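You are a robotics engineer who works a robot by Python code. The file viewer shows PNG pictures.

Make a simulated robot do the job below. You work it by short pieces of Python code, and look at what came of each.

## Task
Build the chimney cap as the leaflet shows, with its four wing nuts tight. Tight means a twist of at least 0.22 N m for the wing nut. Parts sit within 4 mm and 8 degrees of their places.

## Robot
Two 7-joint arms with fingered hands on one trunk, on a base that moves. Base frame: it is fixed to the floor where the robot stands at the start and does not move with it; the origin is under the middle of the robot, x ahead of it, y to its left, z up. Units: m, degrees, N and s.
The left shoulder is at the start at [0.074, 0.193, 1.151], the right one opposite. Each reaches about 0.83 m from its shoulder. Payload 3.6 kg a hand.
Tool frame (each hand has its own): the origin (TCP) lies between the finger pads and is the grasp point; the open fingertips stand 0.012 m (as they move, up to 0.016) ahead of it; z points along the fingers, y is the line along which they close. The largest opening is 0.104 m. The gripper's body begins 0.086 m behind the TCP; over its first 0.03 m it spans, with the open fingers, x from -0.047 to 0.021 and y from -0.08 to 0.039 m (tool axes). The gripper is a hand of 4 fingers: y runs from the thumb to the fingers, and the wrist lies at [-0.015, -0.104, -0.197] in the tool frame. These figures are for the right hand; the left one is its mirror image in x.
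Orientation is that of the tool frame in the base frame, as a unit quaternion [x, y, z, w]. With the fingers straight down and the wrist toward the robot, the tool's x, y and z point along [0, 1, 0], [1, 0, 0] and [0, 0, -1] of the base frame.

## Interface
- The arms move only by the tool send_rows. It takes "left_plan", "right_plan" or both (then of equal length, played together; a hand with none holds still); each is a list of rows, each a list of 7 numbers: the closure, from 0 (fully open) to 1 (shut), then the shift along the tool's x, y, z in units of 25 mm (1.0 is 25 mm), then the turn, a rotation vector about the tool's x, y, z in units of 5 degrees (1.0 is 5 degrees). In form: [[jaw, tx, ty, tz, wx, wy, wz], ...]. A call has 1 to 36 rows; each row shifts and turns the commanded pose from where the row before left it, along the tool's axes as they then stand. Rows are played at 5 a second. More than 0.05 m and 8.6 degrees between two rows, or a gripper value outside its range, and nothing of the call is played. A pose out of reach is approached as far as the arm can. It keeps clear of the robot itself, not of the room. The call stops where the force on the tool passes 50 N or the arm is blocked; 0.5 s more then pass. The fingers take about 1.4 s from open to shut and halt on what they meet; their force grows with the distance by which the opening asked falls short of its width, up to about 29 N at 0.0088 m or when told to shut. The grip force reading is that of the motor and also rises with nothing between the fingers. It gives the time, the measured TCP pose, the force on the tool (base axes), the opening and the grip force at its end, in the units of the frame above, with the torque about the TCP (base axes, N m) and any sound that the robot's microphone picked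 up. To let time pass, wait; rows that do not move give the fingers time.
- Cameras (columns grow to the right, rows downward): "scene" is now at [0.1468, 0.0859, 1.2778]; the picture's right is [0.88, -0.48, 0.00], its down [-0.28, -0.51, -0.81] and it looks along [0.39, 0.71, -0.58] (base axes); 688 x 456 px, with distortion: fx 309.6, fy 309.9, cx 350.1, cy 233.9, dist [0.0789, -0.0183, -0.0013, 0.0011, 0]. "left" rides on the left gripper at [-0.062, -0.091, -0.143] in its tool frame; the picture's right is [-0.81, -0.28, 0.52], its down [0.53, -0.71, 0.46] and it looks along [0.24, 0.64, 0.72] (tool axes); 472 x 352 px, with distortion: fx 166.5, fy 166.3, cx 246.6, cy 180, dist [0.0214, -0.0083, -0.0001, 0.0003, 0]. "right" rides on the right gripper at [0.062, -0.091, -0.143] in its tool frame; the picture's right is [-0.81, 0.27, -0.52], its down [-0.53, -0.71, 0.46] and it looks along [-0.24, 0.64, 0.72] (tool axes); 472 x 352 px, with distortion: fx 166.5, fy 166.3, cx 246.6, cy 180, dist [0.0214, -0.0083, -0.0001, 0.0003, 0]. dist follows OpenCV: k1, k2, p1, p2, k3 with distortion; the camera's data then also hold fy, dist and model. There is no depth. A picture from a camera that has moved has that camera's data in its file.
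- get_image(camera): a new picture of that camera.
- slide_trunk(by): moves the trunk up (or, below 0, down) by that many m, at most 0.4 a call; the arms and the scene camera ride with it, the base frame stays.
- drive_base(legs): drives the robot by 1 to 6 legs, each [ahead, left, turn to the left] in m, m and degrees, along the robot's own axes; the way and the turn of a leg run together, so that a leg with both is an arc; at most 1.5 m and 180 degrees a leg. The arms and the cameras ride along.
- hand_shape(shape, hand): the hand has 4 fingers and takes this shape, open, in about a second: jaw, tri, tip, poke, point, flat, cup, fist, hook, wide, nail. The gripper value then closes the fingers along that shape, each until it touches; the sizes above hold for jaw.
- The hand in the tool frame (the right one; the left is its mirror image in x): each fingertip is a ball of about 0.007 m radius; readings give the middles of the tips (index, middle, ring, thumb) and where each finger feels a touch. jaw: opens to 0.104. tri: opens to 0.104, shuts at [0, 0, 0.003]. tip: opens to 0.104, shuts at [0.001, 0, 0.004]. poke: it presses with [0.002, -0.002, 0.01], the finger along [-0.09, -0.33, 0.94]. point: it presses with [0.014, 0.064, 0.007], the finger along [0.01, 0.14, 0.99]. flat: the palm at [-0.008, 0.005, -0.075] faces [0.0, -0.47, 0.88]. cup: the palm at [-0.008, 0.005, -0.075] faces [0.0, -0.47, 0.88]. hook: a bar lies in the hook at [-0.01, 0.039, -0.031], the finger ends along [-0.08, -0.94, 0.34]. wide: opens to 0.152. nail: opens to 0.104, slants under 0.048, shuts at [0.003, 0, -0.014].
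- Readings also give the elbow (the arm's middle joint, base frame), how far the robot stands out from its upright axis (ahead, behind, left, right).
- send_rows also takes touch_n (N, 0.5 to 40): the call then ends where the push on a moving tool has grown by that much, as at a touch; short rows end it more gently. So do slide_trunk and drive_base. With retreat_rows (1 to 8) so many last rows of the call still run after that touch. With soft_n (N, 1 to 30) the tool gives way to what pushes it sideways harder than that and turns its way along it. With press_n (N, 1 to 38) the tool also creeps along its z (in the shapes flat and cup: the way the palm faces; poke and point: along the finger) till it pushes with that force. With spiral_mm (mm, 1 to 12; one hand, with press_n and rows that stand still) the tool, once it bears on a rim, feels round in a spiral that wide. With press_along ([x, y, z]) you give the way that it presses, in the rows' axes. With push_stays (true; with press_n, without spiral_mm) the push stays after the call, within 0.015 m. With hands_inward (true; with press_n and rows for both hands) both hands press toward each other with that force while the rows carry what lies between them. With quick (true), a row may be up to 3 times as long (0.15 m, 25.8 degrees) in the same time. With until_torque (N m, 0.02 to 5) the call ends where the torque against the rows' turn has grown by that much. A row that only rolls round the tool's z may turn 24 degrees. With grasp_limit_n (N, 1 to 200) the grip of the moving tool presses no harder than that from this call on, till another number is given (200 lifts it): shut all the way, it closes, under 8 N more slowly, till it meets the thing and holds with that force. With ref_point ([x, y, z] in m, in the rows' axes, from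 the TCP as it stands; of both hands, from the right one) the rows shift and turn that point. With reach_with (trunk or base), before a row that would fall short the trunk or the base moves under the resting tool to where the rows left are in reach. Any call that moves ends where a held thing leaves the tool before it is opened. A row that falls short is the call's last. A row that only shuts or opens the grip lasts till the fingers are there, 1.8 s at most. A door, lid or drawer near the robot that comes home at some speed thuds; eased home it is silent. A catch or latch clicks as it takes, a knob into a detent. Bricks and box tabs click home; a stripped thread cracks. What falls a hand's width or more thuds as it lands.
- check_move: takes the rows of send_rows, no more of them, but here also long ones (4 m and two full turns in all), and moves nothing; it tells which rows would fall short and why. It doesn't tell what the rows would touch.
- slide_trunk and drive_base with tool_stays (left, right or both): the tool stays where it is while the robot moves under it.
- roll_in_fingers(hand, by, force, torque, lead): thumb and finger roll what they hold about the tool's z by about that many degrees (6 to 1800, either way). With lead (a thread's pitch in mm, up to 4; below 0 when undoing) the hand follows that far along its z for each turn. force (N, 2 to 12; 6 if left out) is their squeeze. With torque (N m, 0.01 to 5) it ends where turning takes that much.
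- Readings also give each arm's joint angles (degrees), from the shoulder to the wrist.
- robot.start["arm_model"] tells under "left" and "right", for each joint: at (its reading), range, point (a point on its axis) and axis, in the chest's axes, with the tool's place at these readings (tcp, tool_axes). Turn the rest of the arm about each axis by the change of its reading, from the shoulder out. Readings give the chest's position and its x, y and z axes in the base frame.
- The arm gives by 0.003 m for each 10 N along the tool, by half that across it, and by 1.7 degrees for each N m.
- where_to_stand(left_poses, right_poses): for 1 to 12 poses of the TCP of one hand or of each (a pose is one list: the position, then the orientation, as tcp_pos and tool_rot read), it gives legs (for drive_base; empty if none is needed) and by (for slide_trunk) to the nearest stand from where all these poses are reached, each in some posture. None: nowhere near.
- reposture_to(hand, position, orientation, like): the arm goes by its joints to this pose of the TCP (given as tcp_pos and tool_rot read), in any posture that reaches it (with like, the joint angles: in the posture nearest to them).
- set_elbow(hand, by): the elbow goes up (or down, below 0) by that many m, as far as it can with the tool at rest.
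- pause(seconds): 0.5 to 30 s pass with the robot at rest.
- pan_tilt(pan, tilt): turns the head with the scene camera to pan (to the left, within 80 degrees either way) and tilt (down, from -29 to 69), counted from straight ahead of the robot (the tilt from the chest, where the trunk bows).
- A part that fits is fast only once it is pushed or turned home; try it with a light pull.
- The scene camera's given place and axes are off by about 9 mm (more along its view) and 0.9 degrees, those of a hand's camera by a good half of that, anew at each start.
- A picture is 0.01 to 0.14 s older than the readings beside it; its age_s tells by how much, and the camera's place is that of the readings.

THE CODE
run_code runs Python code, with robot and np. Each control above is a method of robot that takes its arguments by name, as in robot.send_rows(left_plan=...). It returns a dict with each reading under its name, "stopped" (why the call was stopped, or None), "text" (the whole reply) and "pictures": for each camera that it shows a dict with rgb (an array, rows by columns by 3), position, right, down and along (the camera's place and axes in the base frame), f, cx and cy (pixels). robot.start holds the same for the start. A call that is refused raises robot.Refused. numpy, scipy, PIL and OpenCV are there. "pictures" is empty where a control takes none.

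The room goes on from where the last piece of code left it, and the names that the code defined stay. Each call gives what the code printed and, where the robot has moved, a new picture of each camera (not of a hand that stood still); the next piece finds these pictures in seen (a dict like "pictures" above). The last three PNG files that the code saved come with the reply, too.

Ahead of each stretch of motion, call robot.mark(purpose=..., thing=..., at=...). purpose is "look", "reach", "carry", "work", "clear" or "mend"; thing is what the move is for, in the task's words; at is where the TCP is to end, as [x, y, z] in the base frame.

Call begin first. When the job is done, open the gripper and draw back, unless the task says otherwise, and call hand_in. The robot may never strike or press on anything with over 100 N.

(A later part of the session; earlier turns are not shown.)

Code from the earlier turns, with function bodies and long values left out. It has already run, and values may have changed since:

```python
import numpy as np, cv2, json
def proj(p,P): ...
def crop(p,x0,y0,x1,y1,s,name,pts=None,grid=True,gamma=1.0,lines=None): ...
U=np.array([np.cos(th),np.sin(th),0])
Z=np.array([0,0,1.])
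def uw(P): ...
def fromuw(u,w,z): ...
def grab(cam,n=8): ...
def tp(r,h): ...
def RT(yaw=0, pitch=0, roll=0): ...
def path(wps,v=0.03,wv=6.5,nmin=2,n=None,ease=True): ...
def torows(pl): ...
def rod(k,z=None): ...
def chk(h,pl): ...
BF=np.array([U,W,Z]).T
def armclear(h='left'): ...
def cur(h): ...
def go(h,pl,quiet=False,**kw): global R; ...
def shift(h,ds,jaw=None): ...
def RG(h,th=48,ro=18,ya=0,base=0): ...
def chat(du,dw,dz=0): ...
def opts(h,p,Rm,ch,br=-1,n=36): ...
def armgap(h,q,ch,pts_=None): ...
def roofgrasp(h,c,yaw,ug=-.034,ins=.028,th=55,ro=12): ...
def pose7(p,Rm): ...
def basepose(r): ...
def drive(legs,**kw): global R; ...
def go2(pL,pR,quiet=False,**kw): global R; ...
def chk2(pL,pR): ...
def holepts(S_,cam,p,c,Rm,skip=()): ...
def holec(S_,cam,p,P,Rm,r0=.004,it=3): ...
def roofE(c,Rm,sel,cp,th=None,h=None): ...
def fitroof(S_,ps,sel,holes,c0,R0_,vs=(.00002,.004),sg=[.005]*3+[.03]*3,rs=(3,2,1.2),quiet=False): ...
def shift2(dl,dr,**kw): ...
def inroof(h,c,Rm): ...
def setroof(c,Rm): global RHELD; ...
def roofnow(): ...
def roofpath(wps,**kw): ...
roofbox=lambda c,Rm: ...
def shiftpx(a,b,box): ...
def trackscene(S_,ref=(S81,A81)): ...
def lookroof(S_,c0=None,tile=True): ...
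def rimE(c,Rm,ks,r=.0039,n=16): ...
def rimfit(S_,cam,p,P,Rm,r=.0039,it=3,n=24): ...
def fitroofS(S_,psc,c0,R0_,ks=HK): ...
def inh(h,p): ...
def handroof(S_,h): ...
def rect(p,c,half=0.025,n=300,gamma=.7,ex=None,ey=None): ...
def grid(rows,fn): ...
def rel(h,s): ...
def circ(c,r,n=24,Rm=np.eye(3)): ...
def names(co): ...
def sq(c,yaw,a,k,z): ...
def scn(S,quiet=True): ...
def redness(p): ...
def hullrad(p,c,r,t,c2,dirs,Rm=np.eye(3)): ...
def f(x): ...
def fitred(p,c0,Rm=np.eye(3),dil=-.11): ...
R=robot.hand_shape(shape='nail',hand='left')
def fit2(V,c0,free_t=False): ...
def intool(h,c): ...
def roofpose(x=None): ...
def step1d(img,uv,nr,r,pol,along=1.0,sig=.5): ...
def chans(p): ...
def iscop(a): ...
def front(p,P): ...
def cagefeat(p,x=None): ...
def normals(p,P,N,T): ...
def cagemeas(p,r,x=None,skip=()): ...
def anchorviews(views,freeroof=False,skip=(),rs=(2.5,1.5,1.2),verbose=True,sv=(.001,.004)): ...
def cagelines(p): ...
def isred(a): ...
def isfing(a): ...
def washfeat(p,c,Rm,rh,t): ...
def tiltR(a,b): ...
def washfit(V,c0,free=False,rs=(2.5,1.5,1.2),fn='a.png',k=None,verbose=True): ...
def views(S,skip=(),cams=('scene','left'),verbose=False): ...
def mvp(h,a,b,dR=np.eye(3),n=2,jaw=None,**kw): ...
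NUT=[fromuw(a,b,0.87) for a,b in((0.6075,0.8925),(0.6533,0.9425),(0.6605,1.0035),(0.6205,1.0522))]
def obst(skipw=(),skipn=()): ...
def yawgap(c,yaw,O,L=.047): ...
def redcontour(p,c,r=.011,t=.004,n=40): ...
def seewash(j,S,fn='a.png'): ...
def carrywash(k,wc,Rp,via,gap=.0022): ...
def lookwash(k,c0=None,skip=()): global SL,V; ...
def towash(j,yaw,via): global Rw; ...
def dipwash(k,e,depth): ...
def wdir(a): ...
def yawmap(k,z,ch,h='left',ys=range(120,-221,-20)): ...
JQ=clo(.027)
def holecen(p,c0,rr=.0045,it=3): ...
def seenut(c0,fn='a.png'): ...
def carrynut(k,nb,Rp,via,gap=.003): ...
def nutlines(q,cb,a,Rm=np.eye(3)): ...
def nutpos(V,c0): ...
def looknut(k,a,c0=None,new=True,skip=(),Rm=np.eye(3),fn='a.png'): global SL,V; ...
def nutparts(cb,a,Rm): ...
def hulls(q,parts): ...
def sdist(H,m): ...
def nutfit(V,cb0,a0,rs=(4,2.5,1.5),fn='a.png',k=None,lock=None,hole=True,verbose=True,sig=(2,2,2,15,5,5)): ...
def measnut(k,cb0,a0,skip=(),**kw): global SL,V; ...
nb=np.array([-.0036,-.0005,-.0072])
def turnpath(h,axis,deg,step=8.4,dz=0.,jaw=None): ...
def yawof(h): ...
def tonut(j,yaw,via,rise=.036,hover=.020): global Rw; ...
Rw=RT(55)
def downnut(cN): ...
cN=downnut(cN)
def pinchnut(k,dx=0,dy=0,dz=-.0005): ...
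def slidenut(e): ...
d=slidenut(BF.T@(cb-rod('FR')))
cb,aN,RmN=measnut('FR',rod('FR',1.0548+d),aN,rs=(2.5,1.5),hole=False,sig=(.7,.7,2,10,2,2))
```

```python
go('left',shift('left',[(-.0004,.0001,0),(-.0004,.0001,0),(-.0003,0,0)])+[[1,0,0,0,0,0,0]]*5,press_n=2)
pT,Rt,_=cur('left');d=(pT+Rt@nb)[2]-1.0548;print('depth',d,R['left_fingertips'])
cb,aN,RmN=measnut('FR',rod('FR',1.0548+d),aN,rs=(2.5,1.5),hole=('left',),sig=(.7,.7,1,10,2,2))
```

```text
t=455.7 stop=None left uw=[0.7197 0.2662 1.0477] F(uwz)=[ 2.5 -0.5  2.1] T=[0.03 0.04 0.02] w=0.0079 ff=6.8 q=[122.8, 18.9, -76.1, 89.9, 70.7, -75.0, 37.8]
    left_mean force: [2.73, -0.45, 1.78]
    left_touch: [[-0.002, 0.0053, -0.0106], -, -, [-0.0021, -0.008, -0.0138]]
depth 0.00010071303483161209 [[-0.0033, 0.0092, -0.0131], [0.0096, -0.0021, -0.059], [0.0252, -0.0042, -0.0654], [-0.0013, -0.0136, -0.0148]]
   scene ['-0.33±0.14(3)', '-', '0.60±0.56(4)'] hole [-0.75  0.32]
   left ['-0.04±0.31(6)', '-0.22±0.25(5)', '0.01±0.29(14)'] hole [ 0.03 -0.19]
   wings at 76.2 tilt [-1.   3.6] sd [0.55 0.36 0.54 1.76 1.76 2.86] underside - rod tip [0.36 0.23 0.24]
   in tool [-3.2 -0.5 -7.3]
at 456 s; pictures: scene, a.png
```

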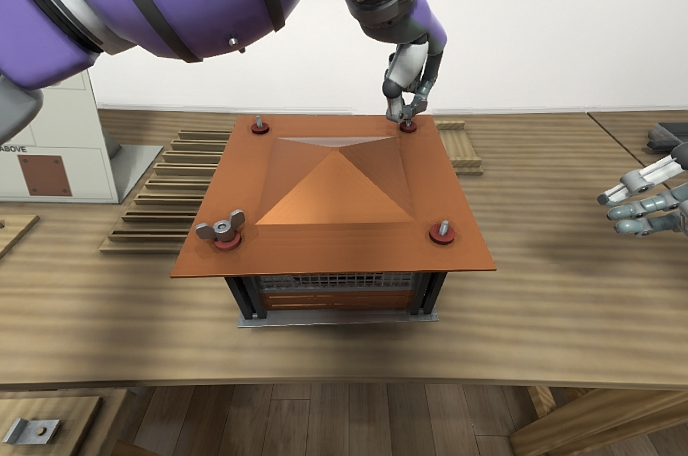

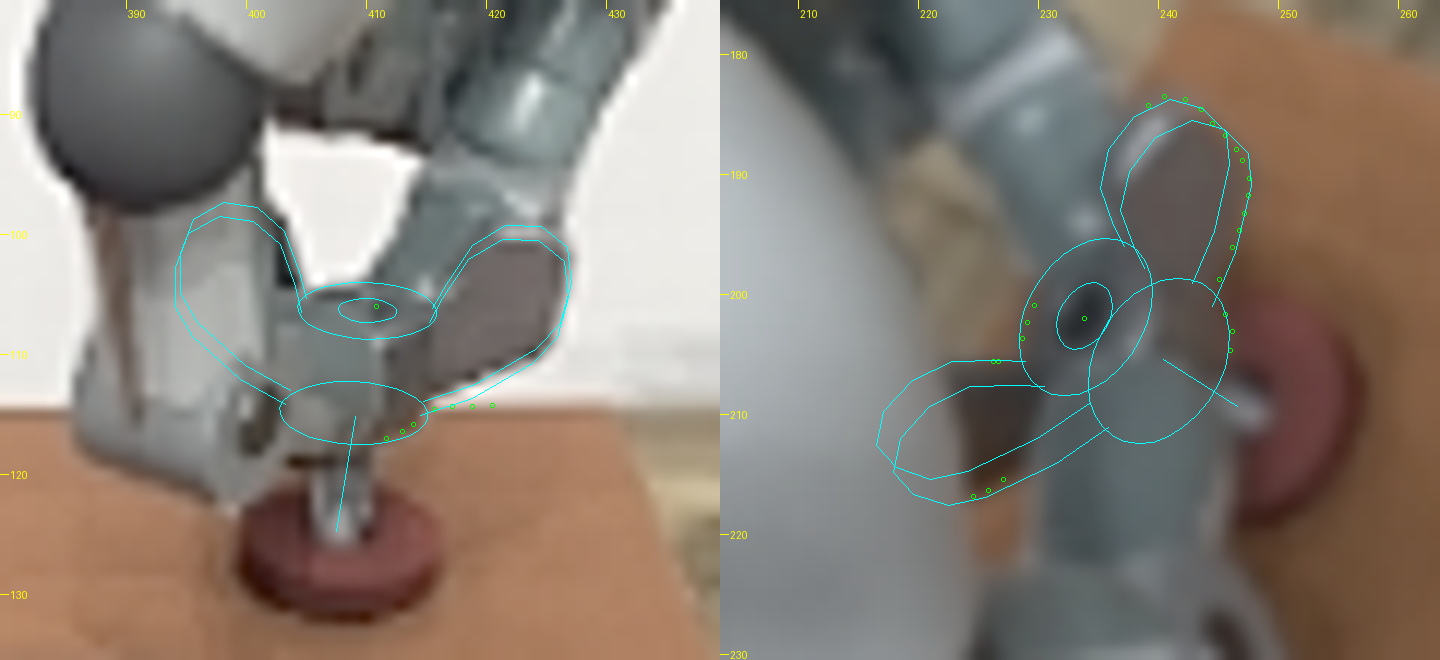

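```python
robot.mark(purpose='mend',thing='wing nut',at=[float(x) for x in cur('left')[0]])
a_=rod('FR');mvp('left',a_,a_+U*.0003+Z*.0014,tiltR(.5,-3.5),n=2);print(R['left_fingertips'])
cb,aN,RmN=measnut('FR',rod('FR')+Z*.001,aN,rs=(2.5,1.5),hole=('left',),sig=(1,1,1,10,3,3))
```

```text
t=456.4 stop=None left uw=[0.7198 0.2663 1.0481] F(uwz)=[ 1.5 -0.4  1.2] T=[ 0.03 -0.02  0.01] w=0.0078 ff=6.5 q=[122.9, 19.5, -76.9, 92.7, 67.4, -74.4, 39.1]
    left_touch: [[-0.0024, 0.0057, -0.0105], -, -, [-0.0013, -0.0078, -0.0142]]
[[-0.0033, 0.0092, -0.0131], [0.0096, -0.0021, -0.059], [0.0252, -0.0042, -0.0654], [-0.0013, -0.0136, -0.0148]]
   scene ['-0.07±0.13(3)', '-', '0.58±0.45(3)'] hole [-0.69 -0.35]
   left ['-', '-0.24±0.16(3)', '-0.06±0.23(13)'] hole [-0.05 -0.1 ]
   wings at 74.8 tilt [-0.  -0.1] sd [0.7  0.45 0.61 2.   2.24 2.53] underside - rod tip [0.57 0.36 0.55]
   in tool [-2.8 -0.2 -7.3]
at 456 s; pictures: scene, a.png
```

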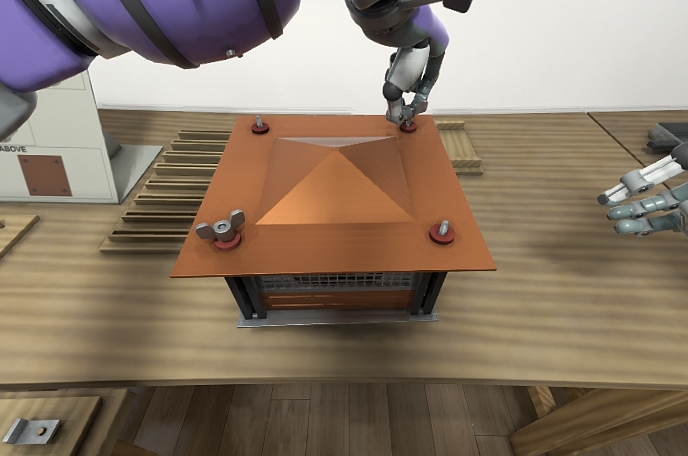

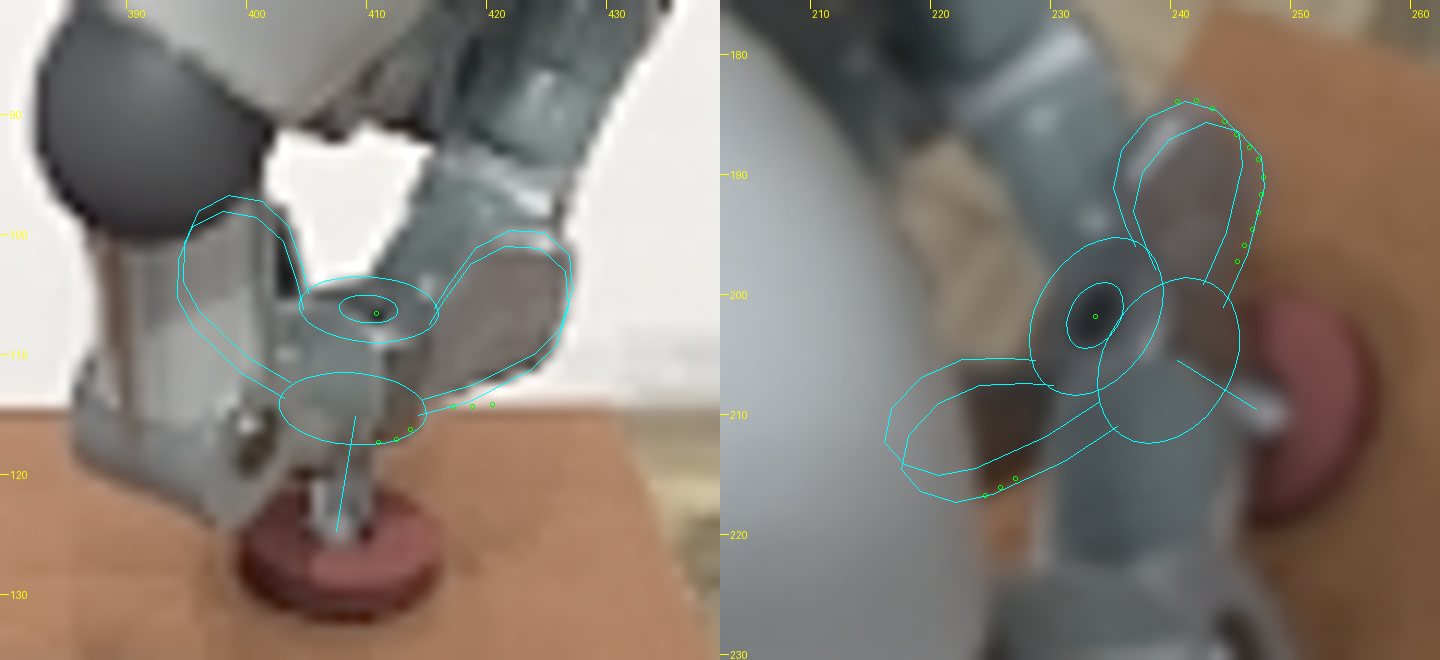

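```python
go('left',shift('left',[(0,0,.0005)])+[[1,0,0,0,0,0,0]]*4);print(R['left_fingertips'],uw(np.array(R['left_mean force'])) if 'left_mean force' in R else '')
cb,aN,RmN=measnut('FR',rod('FR')+Z*.0005,aN,rs=(2.5,1.5),hole=('left',),sig=(1,1,.5,10,3,3))
```

```text
t=457.5 stop=None left uw=[0.7192 0.266  1.0492] F(uwz)=[ 3.  -0.5  1.9] T=[0.02 0.02 0.02] w=0.0079 ff=6.5 q=[122.9, 19.5, -76.8, 92.7, 67.4, -74.4, 39.1]
    left_mean force: [2.49, -0.04, 0.68]
    left_touch: [[-0.0015, 0.0051, -0.0112], -, -, [-0.0029, -0.0079, -0.015]]
[[-0.0033, 0.0092, -0.0131], [0.0096, -0.0021, -0.059], [0.0252, -0.0042, -0.0654], [-0.0033, -0.0143, -0.0153]] [ 2.3515 -0.8198  0.68  ]
   scene ['-0.24±0.16(3)', '-', '0.33±0.57(4)'] hole [-1.08 -0.48]
   left ['-', '-0.37±0.28(3)', '0.07±0.29(12)'] hole [-0.06 -0.31]
   wings at 76.2 tilt [0.2 0.2] sd [0.57 0.49 0.4  2.09 2.25 2.5 ] underside - rod tip [0.1  0.33 0.55]
   in tool [-2.6 -0.2 -6.2]
at 458 s; pictures: scene, a.png
```

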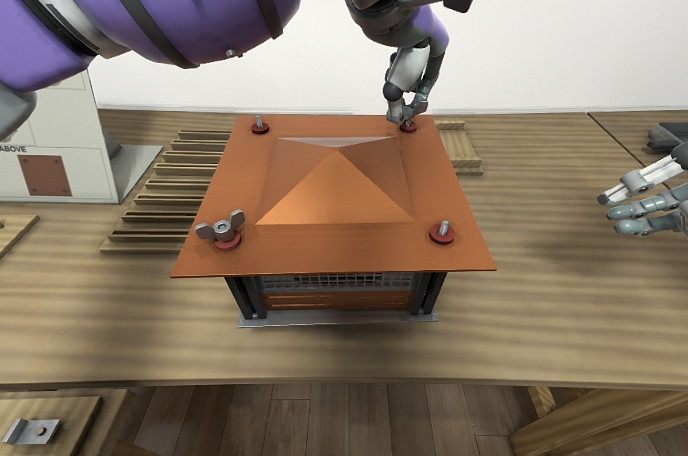

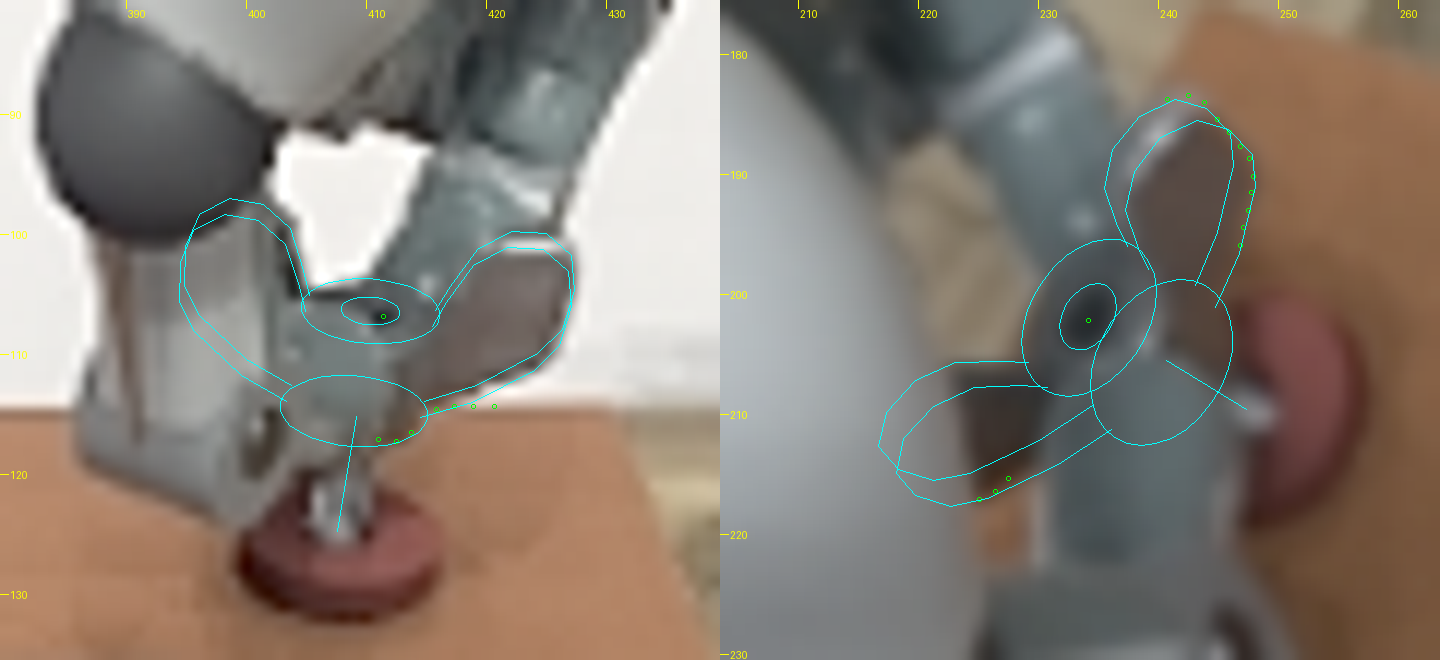

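```python
robot.mark(purpose='work',thing='wing nut',at=[float(x) for x in cur('left')[0]-Z*.008])
go('left',shift('left',[(.0004,-.00015,-.0004),(.0004,-.00015,-.0004)])+[[1,0,0,0,0,0,0]]*6,press_n=3)
pT,Rt,_=cur('left');d=(pT+Rt@nb)[2]-1.0548;print('depth',d,R['left_fingertips'],uw(np.array(R['left_mean force'])))
cb,aN,RmN=measnut('FR',rod('FR',1.0548+d),aN,rs=(2.5,1.5),hole=('left',),sig=(.7,.7,1,10,2,2))
```

```text
t=459.3 stop=None left uw=[0.72   0.2666 1.0481] F(uwz)=[2.3 0.2 2.9] T=[-0.02 -0.    0.03] w=0.0079 ff=6.7 q=[122.8, 19.5, -76.9, 92.6, 67.3, -74.3, 39.0]
    left_mean force: [1.79, 0.17, 3.03]
    left_touch: [[-0.0017, 0.0048, -0.0112], -, -, [-0.0027, -0.0073, -0.0144]]
depth 0.00031488361198594994 [[-0.0026, 0.01, -0.0145], [0.0096, -0.0021, -0.059], [0.0252, -0.0042, -0.0654], [-0.0033, -0.0143, -0.0153]] [ 1.7529 -0.4006  3.03  ]
   scene ['-0.07±0.08(3)', '-', '0.45±0.58(4)'] hole [0.76 0.44]
   left ['-', '-0.27±0.21(3)', '-0.07±0.26(13)'] hole [-0.05 -0.12]
   wings at 77.3 tilt [-0.  -0.2] sd [0.57 0.35 0.53 1.78 1.66 1.83] underside - rod tip [0.44 0.18 0.35]
   in tool [-3.4 -0.1 -7.2]
at 459 s; pictures: scene, a.png
```

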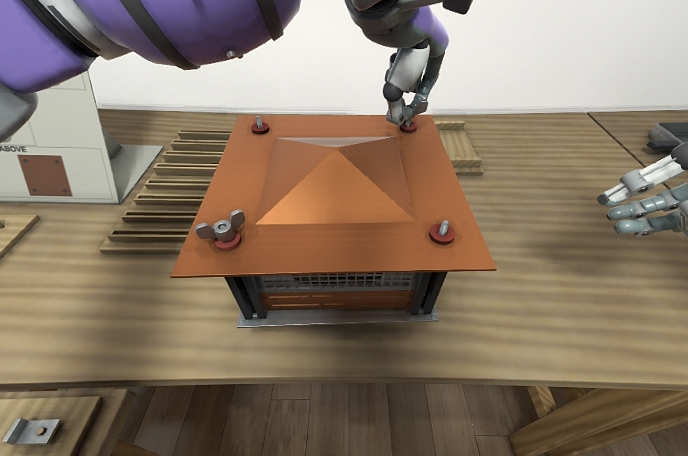

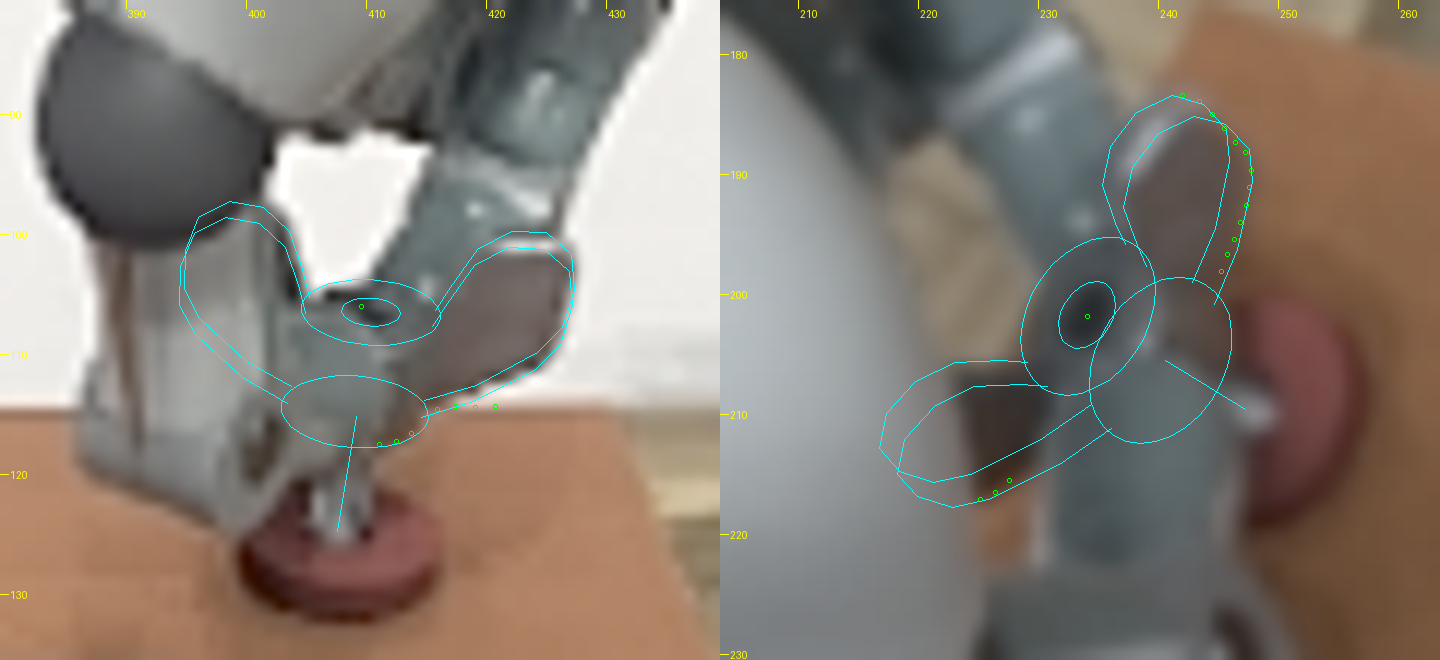

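```python
pT,Rt,_=cur('left');ax=pT+Rt@np.array([-.003,-.0012,-.007]);print(uw(ax),uw(rod('FR')))
pl=turnpath('left',ax,-40,step=6.5);pl=[(a+U*.0008*min(1,i/3),b,j) for i,(a,b,j) in enumerate(pl)]
chk('left',pl)
go('left',torows(pl)+[[1,0,0,0,0,0,0]]*4,press_n=3)
pT,Rt,_=cur('left');d=(pT+Rt@nb)[2]-1.0548;print('depth',d,R['left_fingertips'],uw(np.array(R['left_mean force'])),yawof('left'))
cb,aN,RmN=measnut('FR',rod('FR',1.0548+d),aN+40,rs=(2.5,1.5),hole=('left',),sig=(.7,.7,1,10,2,2))
```

```text
[0.7169 0.2648 1.0549] [0.7171 0.2636 1.0548]
   CHECK: every row is in reach
t=461.9 stop=None left uw=[0.7183 0.2682 1.0401] F(uwz)=[0.6 0.4 2.8] T=[ 0.01 -0.01 -0.04] w=0.0078 ff=7.0 q=[124.9, 9.0, -80.9, 89.4, 54.9, -97.5, 79.8]
    left_mean force: [0.51, 0.17, 1.2]
    left_touch: [[-0.0024, 0.0054, -0.0097], -, -, [-0.0021, -0.0077, -0.0134]]
depth -0.007690118559302128 [[-0.0026, 0.01, -0.0145], [0.0096, -0.0021, -0.059], [0.0252, -0.0042, -0.0654], [-0.0033, -0.0143, -0.0153]] [0.5376 0.0013 1.2   ] 4.896716391360025
   scene ['-', '0.00±0.55(6)', '-'] hole [2.79 2.58]
   left ['-0.02±0.21(4)', '-0.18±0.11(7)', '0.03±0.31(8)'] hole [0.13 1.17]
   wings at 117.8 tilt [-1.7 -0.4] sd [0.55 0.51 0.48 2.15 1.8  1.78] underside - rod tip [ 0.63  0.13 -7.59]
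   in tool [-4.1 -0.7 -7.3]
at 462 s; pictures: scene, left, a.png
```

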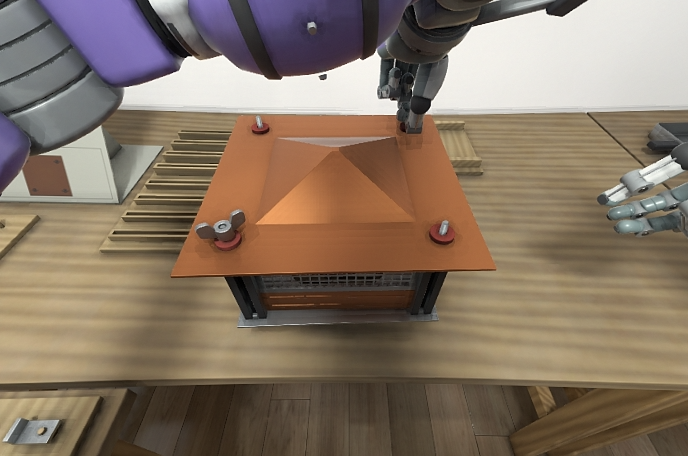

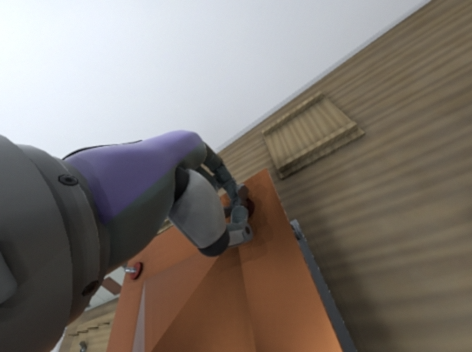

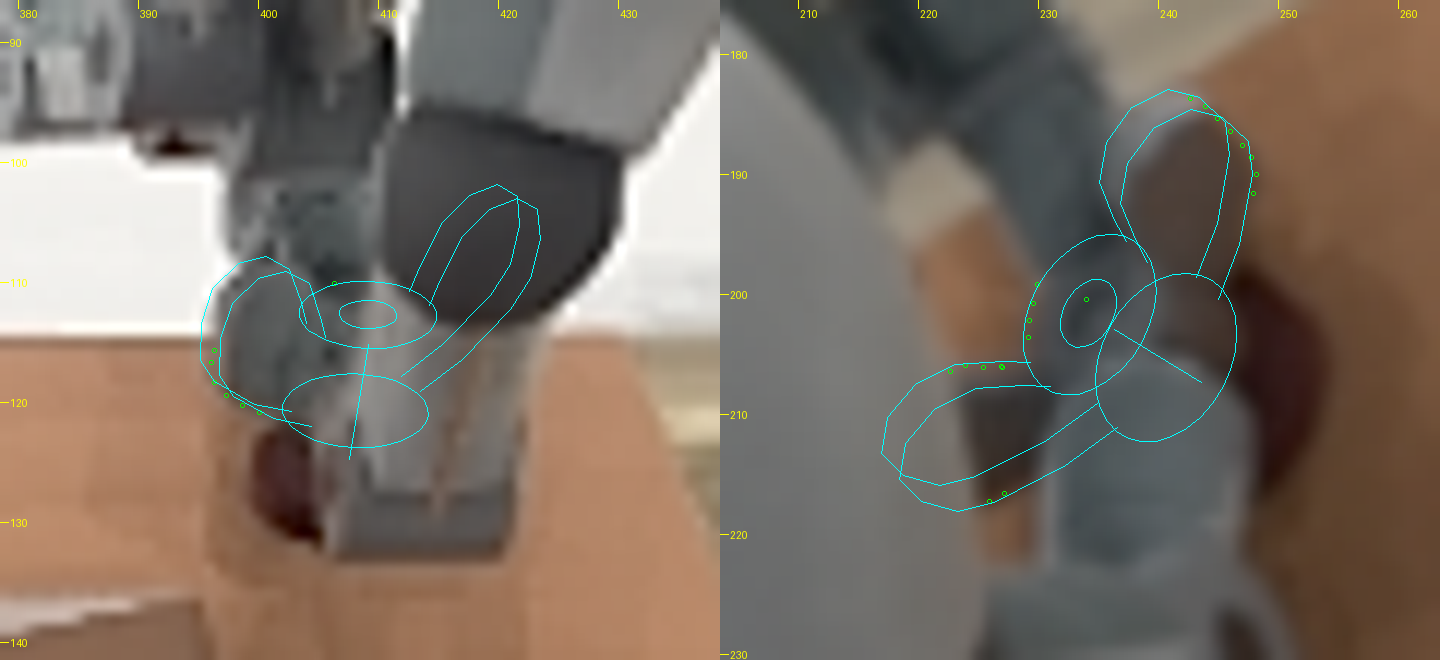

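```python
def startnut(k,degs):
    pT,Rt,_=cur('left');ax=pT+Rt@np.array([-.0033,-.001,-.007]);ax=(ax+rod(k,ax[2]))/2
    for dg in degs:
        pl=turnpath('left',ax,dg)
        if 'every row is in reach' in chk('left',pl)['text']: break
    else: return
    go('left',pl,press_n=2.5,until_torque=0.12);pT,Rt,_=cur('left');print(dg,R['left_fingertips'],yawof('left'),'depth',(pT+Rt@nb)[2]-1.0548);armclear()
startnut('FR',(115,105,95))
```

```text
CHECK: every row is in reach
t=465.3 stop=None left uw=[0.7205 0.2611 1.0377] F(uwz)=[-1.3  2.2  1. ] T=[-0.03 -0.    0.05] w=0.0081 ff=6.7 q=[116.8, 5.4, -61.1, 49.7, 104.5, -90.6, -63.7]
    left_touch: [[-0.0035, 0.0062, -0.013], -, -, [-0.0019, -0.0084, -0.0115]]
115 [[-0.0031, 0.01, -0.0124], [0.0096, -0.0021, -0.059], [0.0252, -0.0042, -0.0654], [-0.0033, -0.0143, -0.0153]] -109.9682973295624 depth -0.010089656028162919
   elbow [0.539 0.526 1.145] wrist [0.766 0.368 1.231] axis-to-rod {'NL': 0.121, 'FL': 0.145, 'FR': 0.207, 'NR': 0.262}
at 465 s; pictures: scene, left
```

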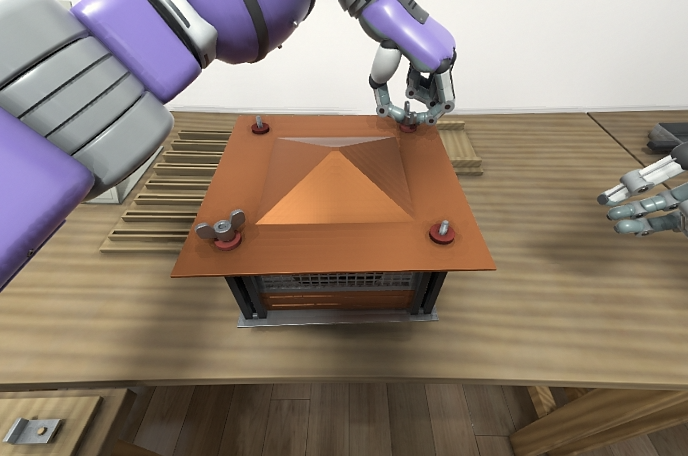

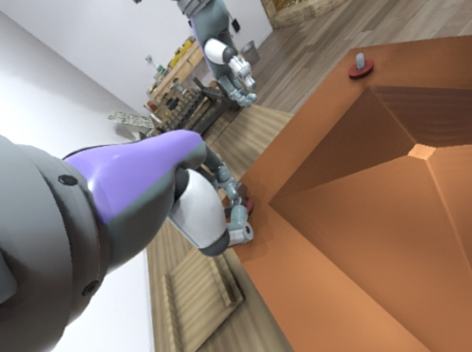

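```python
if tonut(3,52,[(fromuw(.69,.45,1.10),RT(-80),JQ),(fromuw(.65,.70,1.06),RT(-28),JQ),(fromuw(.625,.93,.975),RT(30),JQ)],rise=.038):
    cN=seenut(NUT[3],'b.png')
    S104={'scene':grab('scene',16),'left':grab('left')};V=views(S104,cams=('scene',),skip=('NL','FR'),verbose=True)
    q=V['scene'];uv=proj(q,rod('FR'));crop(q,uv[0]-25,uv[1]-22,uv[0]+25,uv[1]+22,14,'a.png',lines=nutlines(q,rod('FR',1.0468),3))
```

```text
29 every row is in reach
t=473.1 stop=None left uw=[0.6193 1.0551 0.8751] F(uwz)=[ 0.4 -0.3  0.3] T=[-0.01  0.03  0.02] w=0.0273 ff=0.0 q=[90.8, 80.3, -68.6, 53.6, 70.4, -48.8, 33.8]
[[-0.0023, 0.0209, -0.0129], [0.0091, -0.0035, -0.0474], [0.0252, -0.0064, -0.0556], [-0.0022, -0.0218, -0.0146]]
nut [0.6203 1.0538 0.87  ] in tool [-1.6 -0.4  5.1]
   scene rms 0.14 e0v:0.05(29) e1:-0.04(30) e2:0.07(27) e3:0.05(30) rFL:-0.02(7) rNR:-0.04(4) tNR:0.02(3) | dv [-0.1  0.2  0.3] [-0.15  0.04  0.14] dil [-0.14 -0.01  0.55]
at 473 s; pictures: scene, left, b.png, a.png
```

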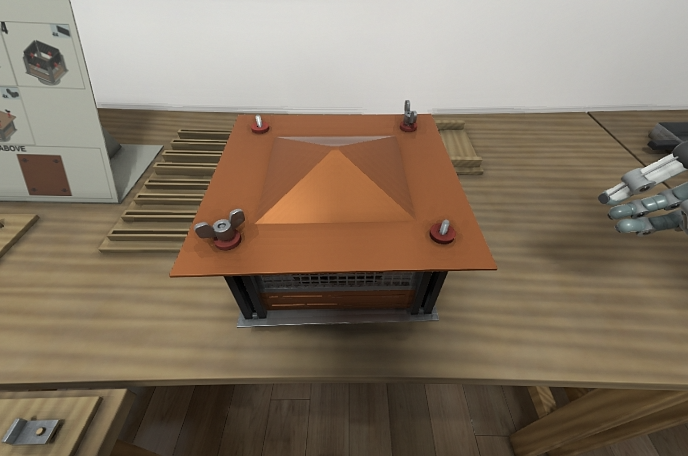

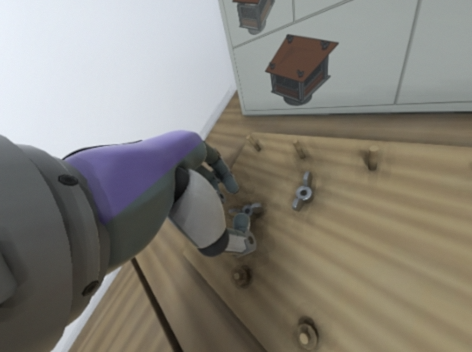

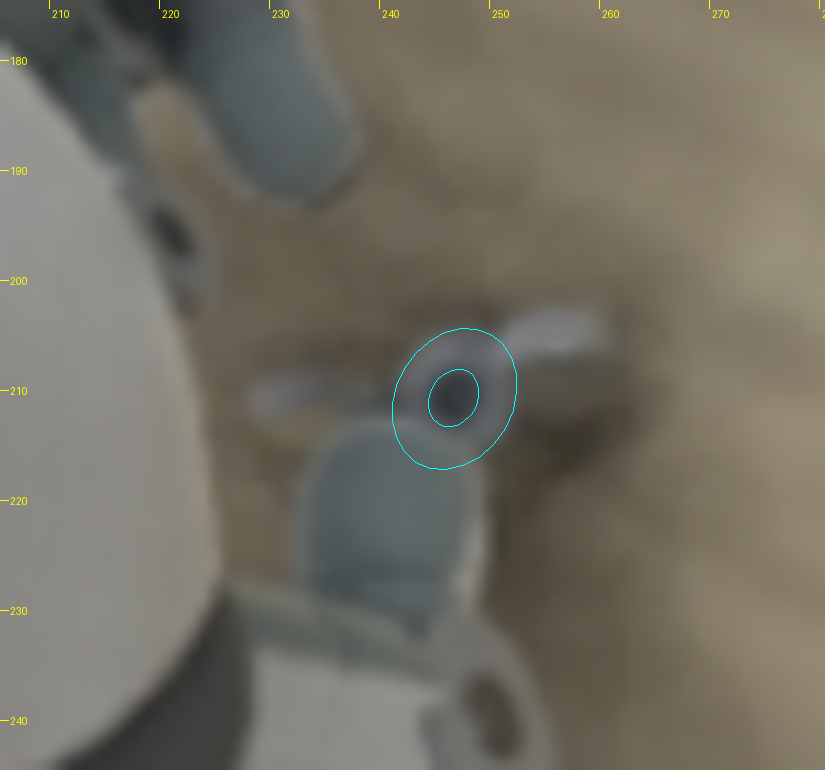

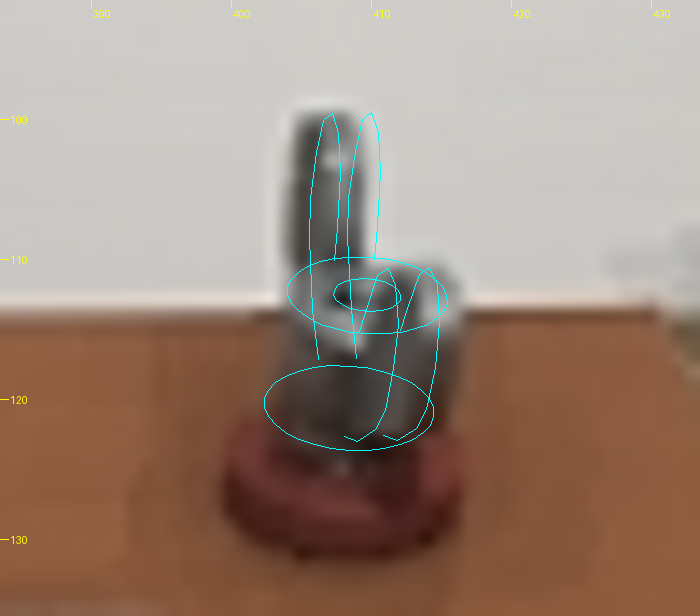

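```python
cN=downnut(cN)
```

```text
t=474.3 stop=None left uw=[0.6175 1.0566 0.8541] F(uwz)=[0.  0.4 0.6] T=[ 0.01 -0.   -0.02] w=0.0273 ff=0.0 q=[88.0, 79.2, -69.2, 52.0, 71.3, -45.5, 34.4]
    left_touch: [-, [0.0098, 0.0025, -0.0231], -, -]
[[-0.0023, 0.0209, -0.0129], [0.0091, -0.0035, -0.0474], [0.0252, -0.0064, -0.0556], [-0.0022, -0.0218, -0.0146]]
nut [0.6226 1.0539 0.87  ] in tool [ -5.7   1.  -15.9]
at 474 s; pictures: scene, left, a.png
```

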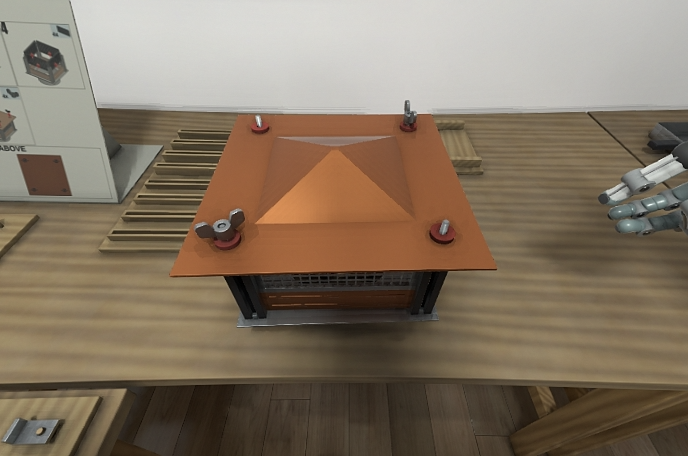

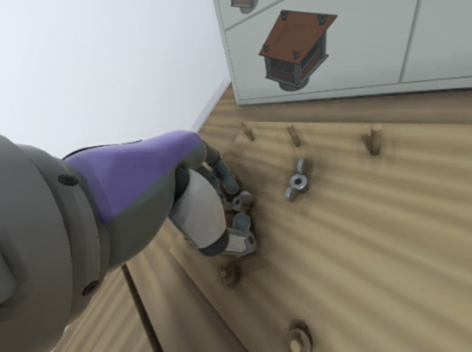

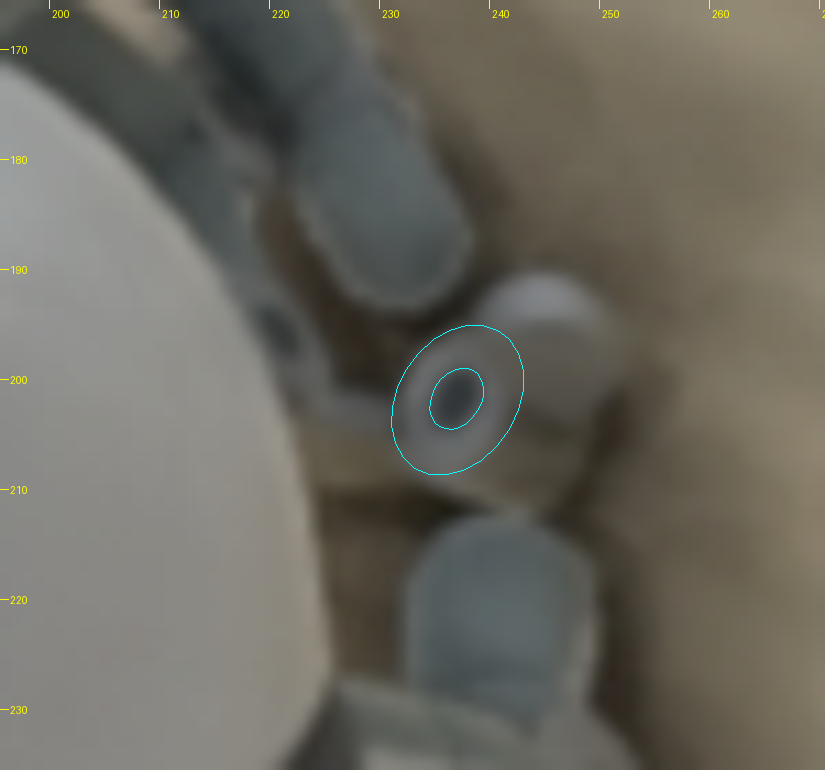

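```python
robot.mark(purpose='mend',thing='wing nut',at=[float(x) for x in cur('left')[0]])
p0,R0,_=cur('left');Rw=RT(20);tg=cN-Rw@np.array([-.003,-.001,-.0168])
pl=path([(p0,R0,JQ),(p0+Z*.006,RT(47),JQ),(tg+Z*.006,Rw,JQ)],wv=7.8);r=chk('left',pl)
if 'every row is in reach' in r['text']: go('left',pl);cN=seenut(cN)
```

```text
CHECK: every row is in reach
t=476.0 stop=None left uw=[0.6238 1.0558 0.86  ] F(uwz)=[ 0.5 -0.7  0.5] T=[-0.01  0.04 -0.02] w=0.0273 ff=0.0 q=[89.0, 71.4, -57.5, 27.2, 102.8, -50.8, -34.0]
nut [0.6219 1.0503 0.87  ] in tool [ -4.6  -3.6 -10. ]
at 476 s; pictures: scene, left, a.png
```

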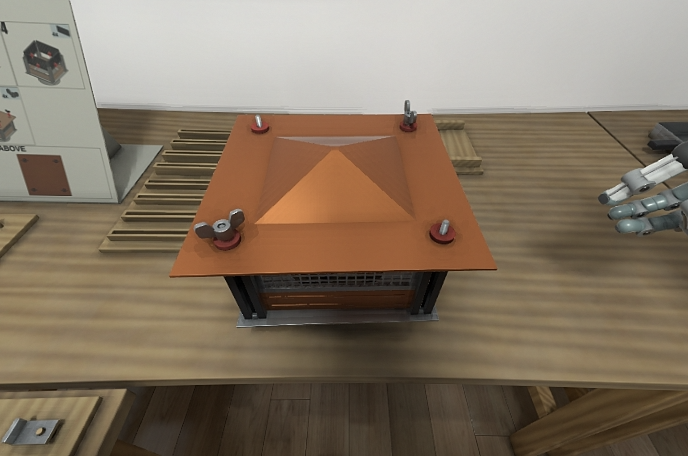

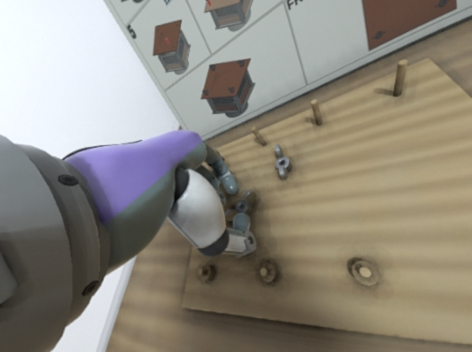

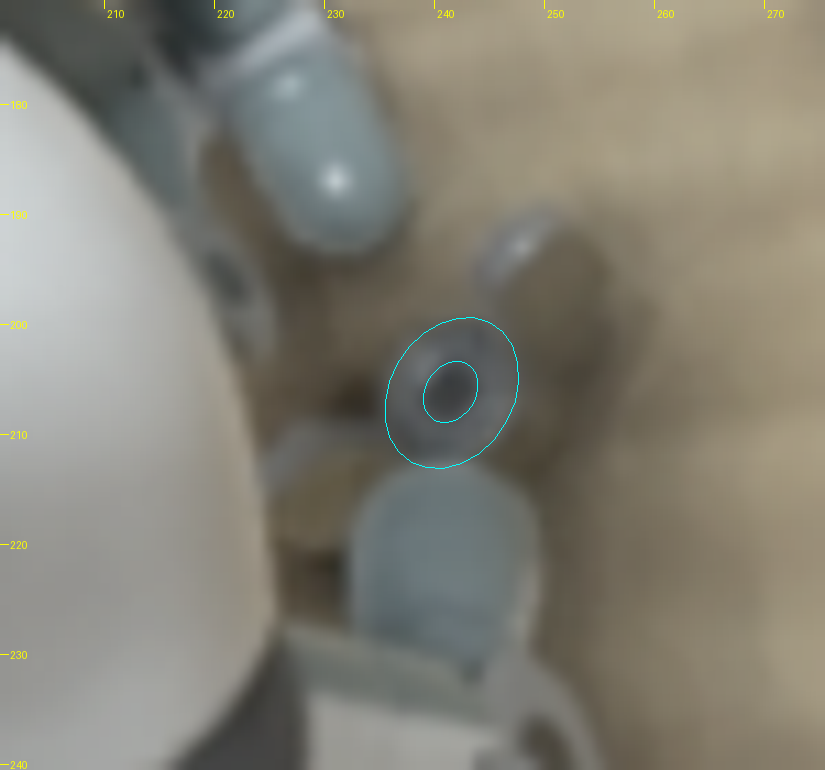

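```python
tg=cN-Rw@np.array([-.003,-.001,-.0168])
robot.mark(purpose='reach',thing='wing nut',at=[float(x) for x in tg])
go('left',path([cur('left'),(tg,Rw,JQ)],n=2));cN=seenut(cN)
```

```text
t=476.8 stop=None left uw=[0.6229 1.053  0.8546] F(uwz)=[-0.5  0.1  0.7] T=[-0.03 -0.02  0.01] w=0.0273 ff=0.1 q=[86.2, 72.7, -57.5, 30.5, 103.8, -49.1, -32.0]
nut [0.623  1.0504 0.87  ] in tool [ -2.4  -0.8 -15.4]
at 477 s; pictures: scene, left, a.png
```

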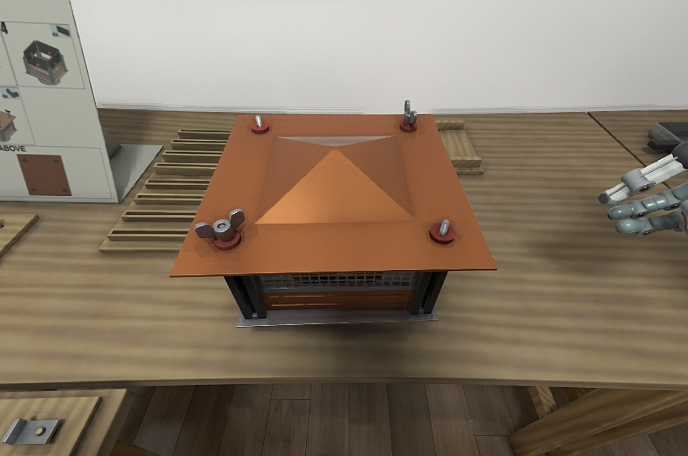

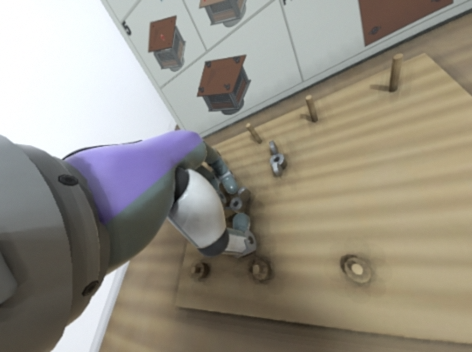

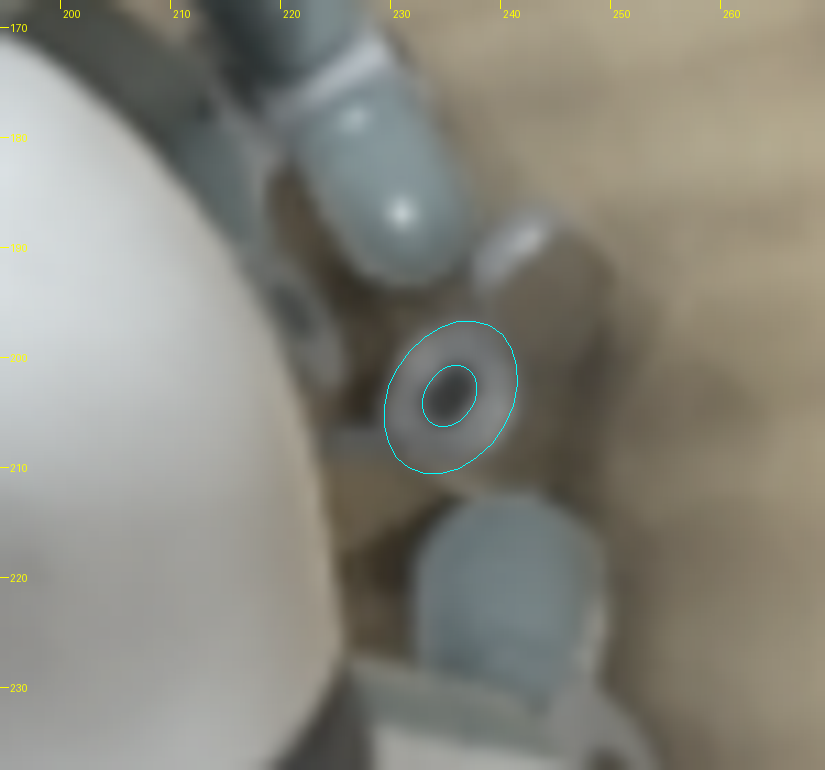

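```python
nb=np.array([-.0033,-.0005,-.0072])
if pinchnut('FL',0,0,.0012):
    if carrynut('FL',nb,tiltR(0,-2.5)@RT(-42),[(fromuw(.622,1.0,.95),RT(16),1),(fromuw(.655,.72,1.06),RT(-20),1)],gap=.002):
        pT,Rt,_=cur('left')
        cb,aN,RmN=measnut('FL',pT+Rt@nb,-42+110,skip=('NL','FR'))
```

```text
t=479.1 stop=None left uw=[0.6226 1.0531 0.8534] F(uwz)=[0.5 0.6 0.8] T=[-0.02 -0.    0.  ] w=0.0083 ff=7.2 q=[86.1, 72.6, -57.4, 30.4, 103.9, -49.1, -32.2]
    left_mean force: [-0.29, 0.08, 0.36]
    left_touch: [[-0.0022, 0.0049, -0.0107], -, -, [-0.0022, -0.0074, -0.0129]]
[[-0.0033, 0.0103, -0.0123], [0.0093, -0.004, -0.0574], [0.0252, -0.0065, -0.064], [-0.0034, -0.0135, -0.0153]]
t=480.1 stop=None left uw=[0.6226 1.0541 0.8768] F(uwz)=[0.3 0.5 0.4] T=[ 0.01 -0.    0.  ] w=0.0071 ff=6.6 q=[88.8, 74.5, -57.5, 33.2, 100.8, -51.4, -29.4]
    left_touch: [[-0.0016, 0.0047, -0.0107], -, -, [-0.0018, -0.0084, -0.0121]]
[[-0.0033, 0.0103, -0.0123], [0.0088, -0.0037, -0.0575], [0.0249, -0.0047, -0.0655], [-0.0034, -0.0135, -0.0153]]
25 every row is in reach
t=485.6 stop=None left uw=[0.7114 0.4551 1.0502] F(uwz)=[ 0.1 -0.  -0.2] T=[-0.01 -0.02 -0.02] w=0.007 ff=7.3 q=[108.2, 46.2, -56.7, 103.0, 77.7, -78.2, 10.7]
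    left_touch: [[-0.0019, 0.0052, -0.011], -, -, [-0.0022, -0.0084, -0.013]]
[[-0.0033, 0.0103, -0.0123], [0.0097, -0.0026, -0.0578], [0.0251, -0.0038, -0.065], [-0.0019, -0.0139, -0.0153]]
   scene ['0.36±0.84(3)', '-', '0.10±0.48(3)'] hole [ 0.16 -0.1 ]
   left ['0.11±0.24(4)', '-0.56±0.51(4)', '-0.01±0.32(14)'] hole [-0.07 -0.05]
   wings at 66.6 tilt [-1.9  0.4] sd [0.61 0.55 0.35 2.2  2.87 3.18] underside - rod tip [-1.27 -0.6   1.08]
   in tool [-3.6 -0.6 -5.8]
at 486 s; pictures: scene, left, a.png
```

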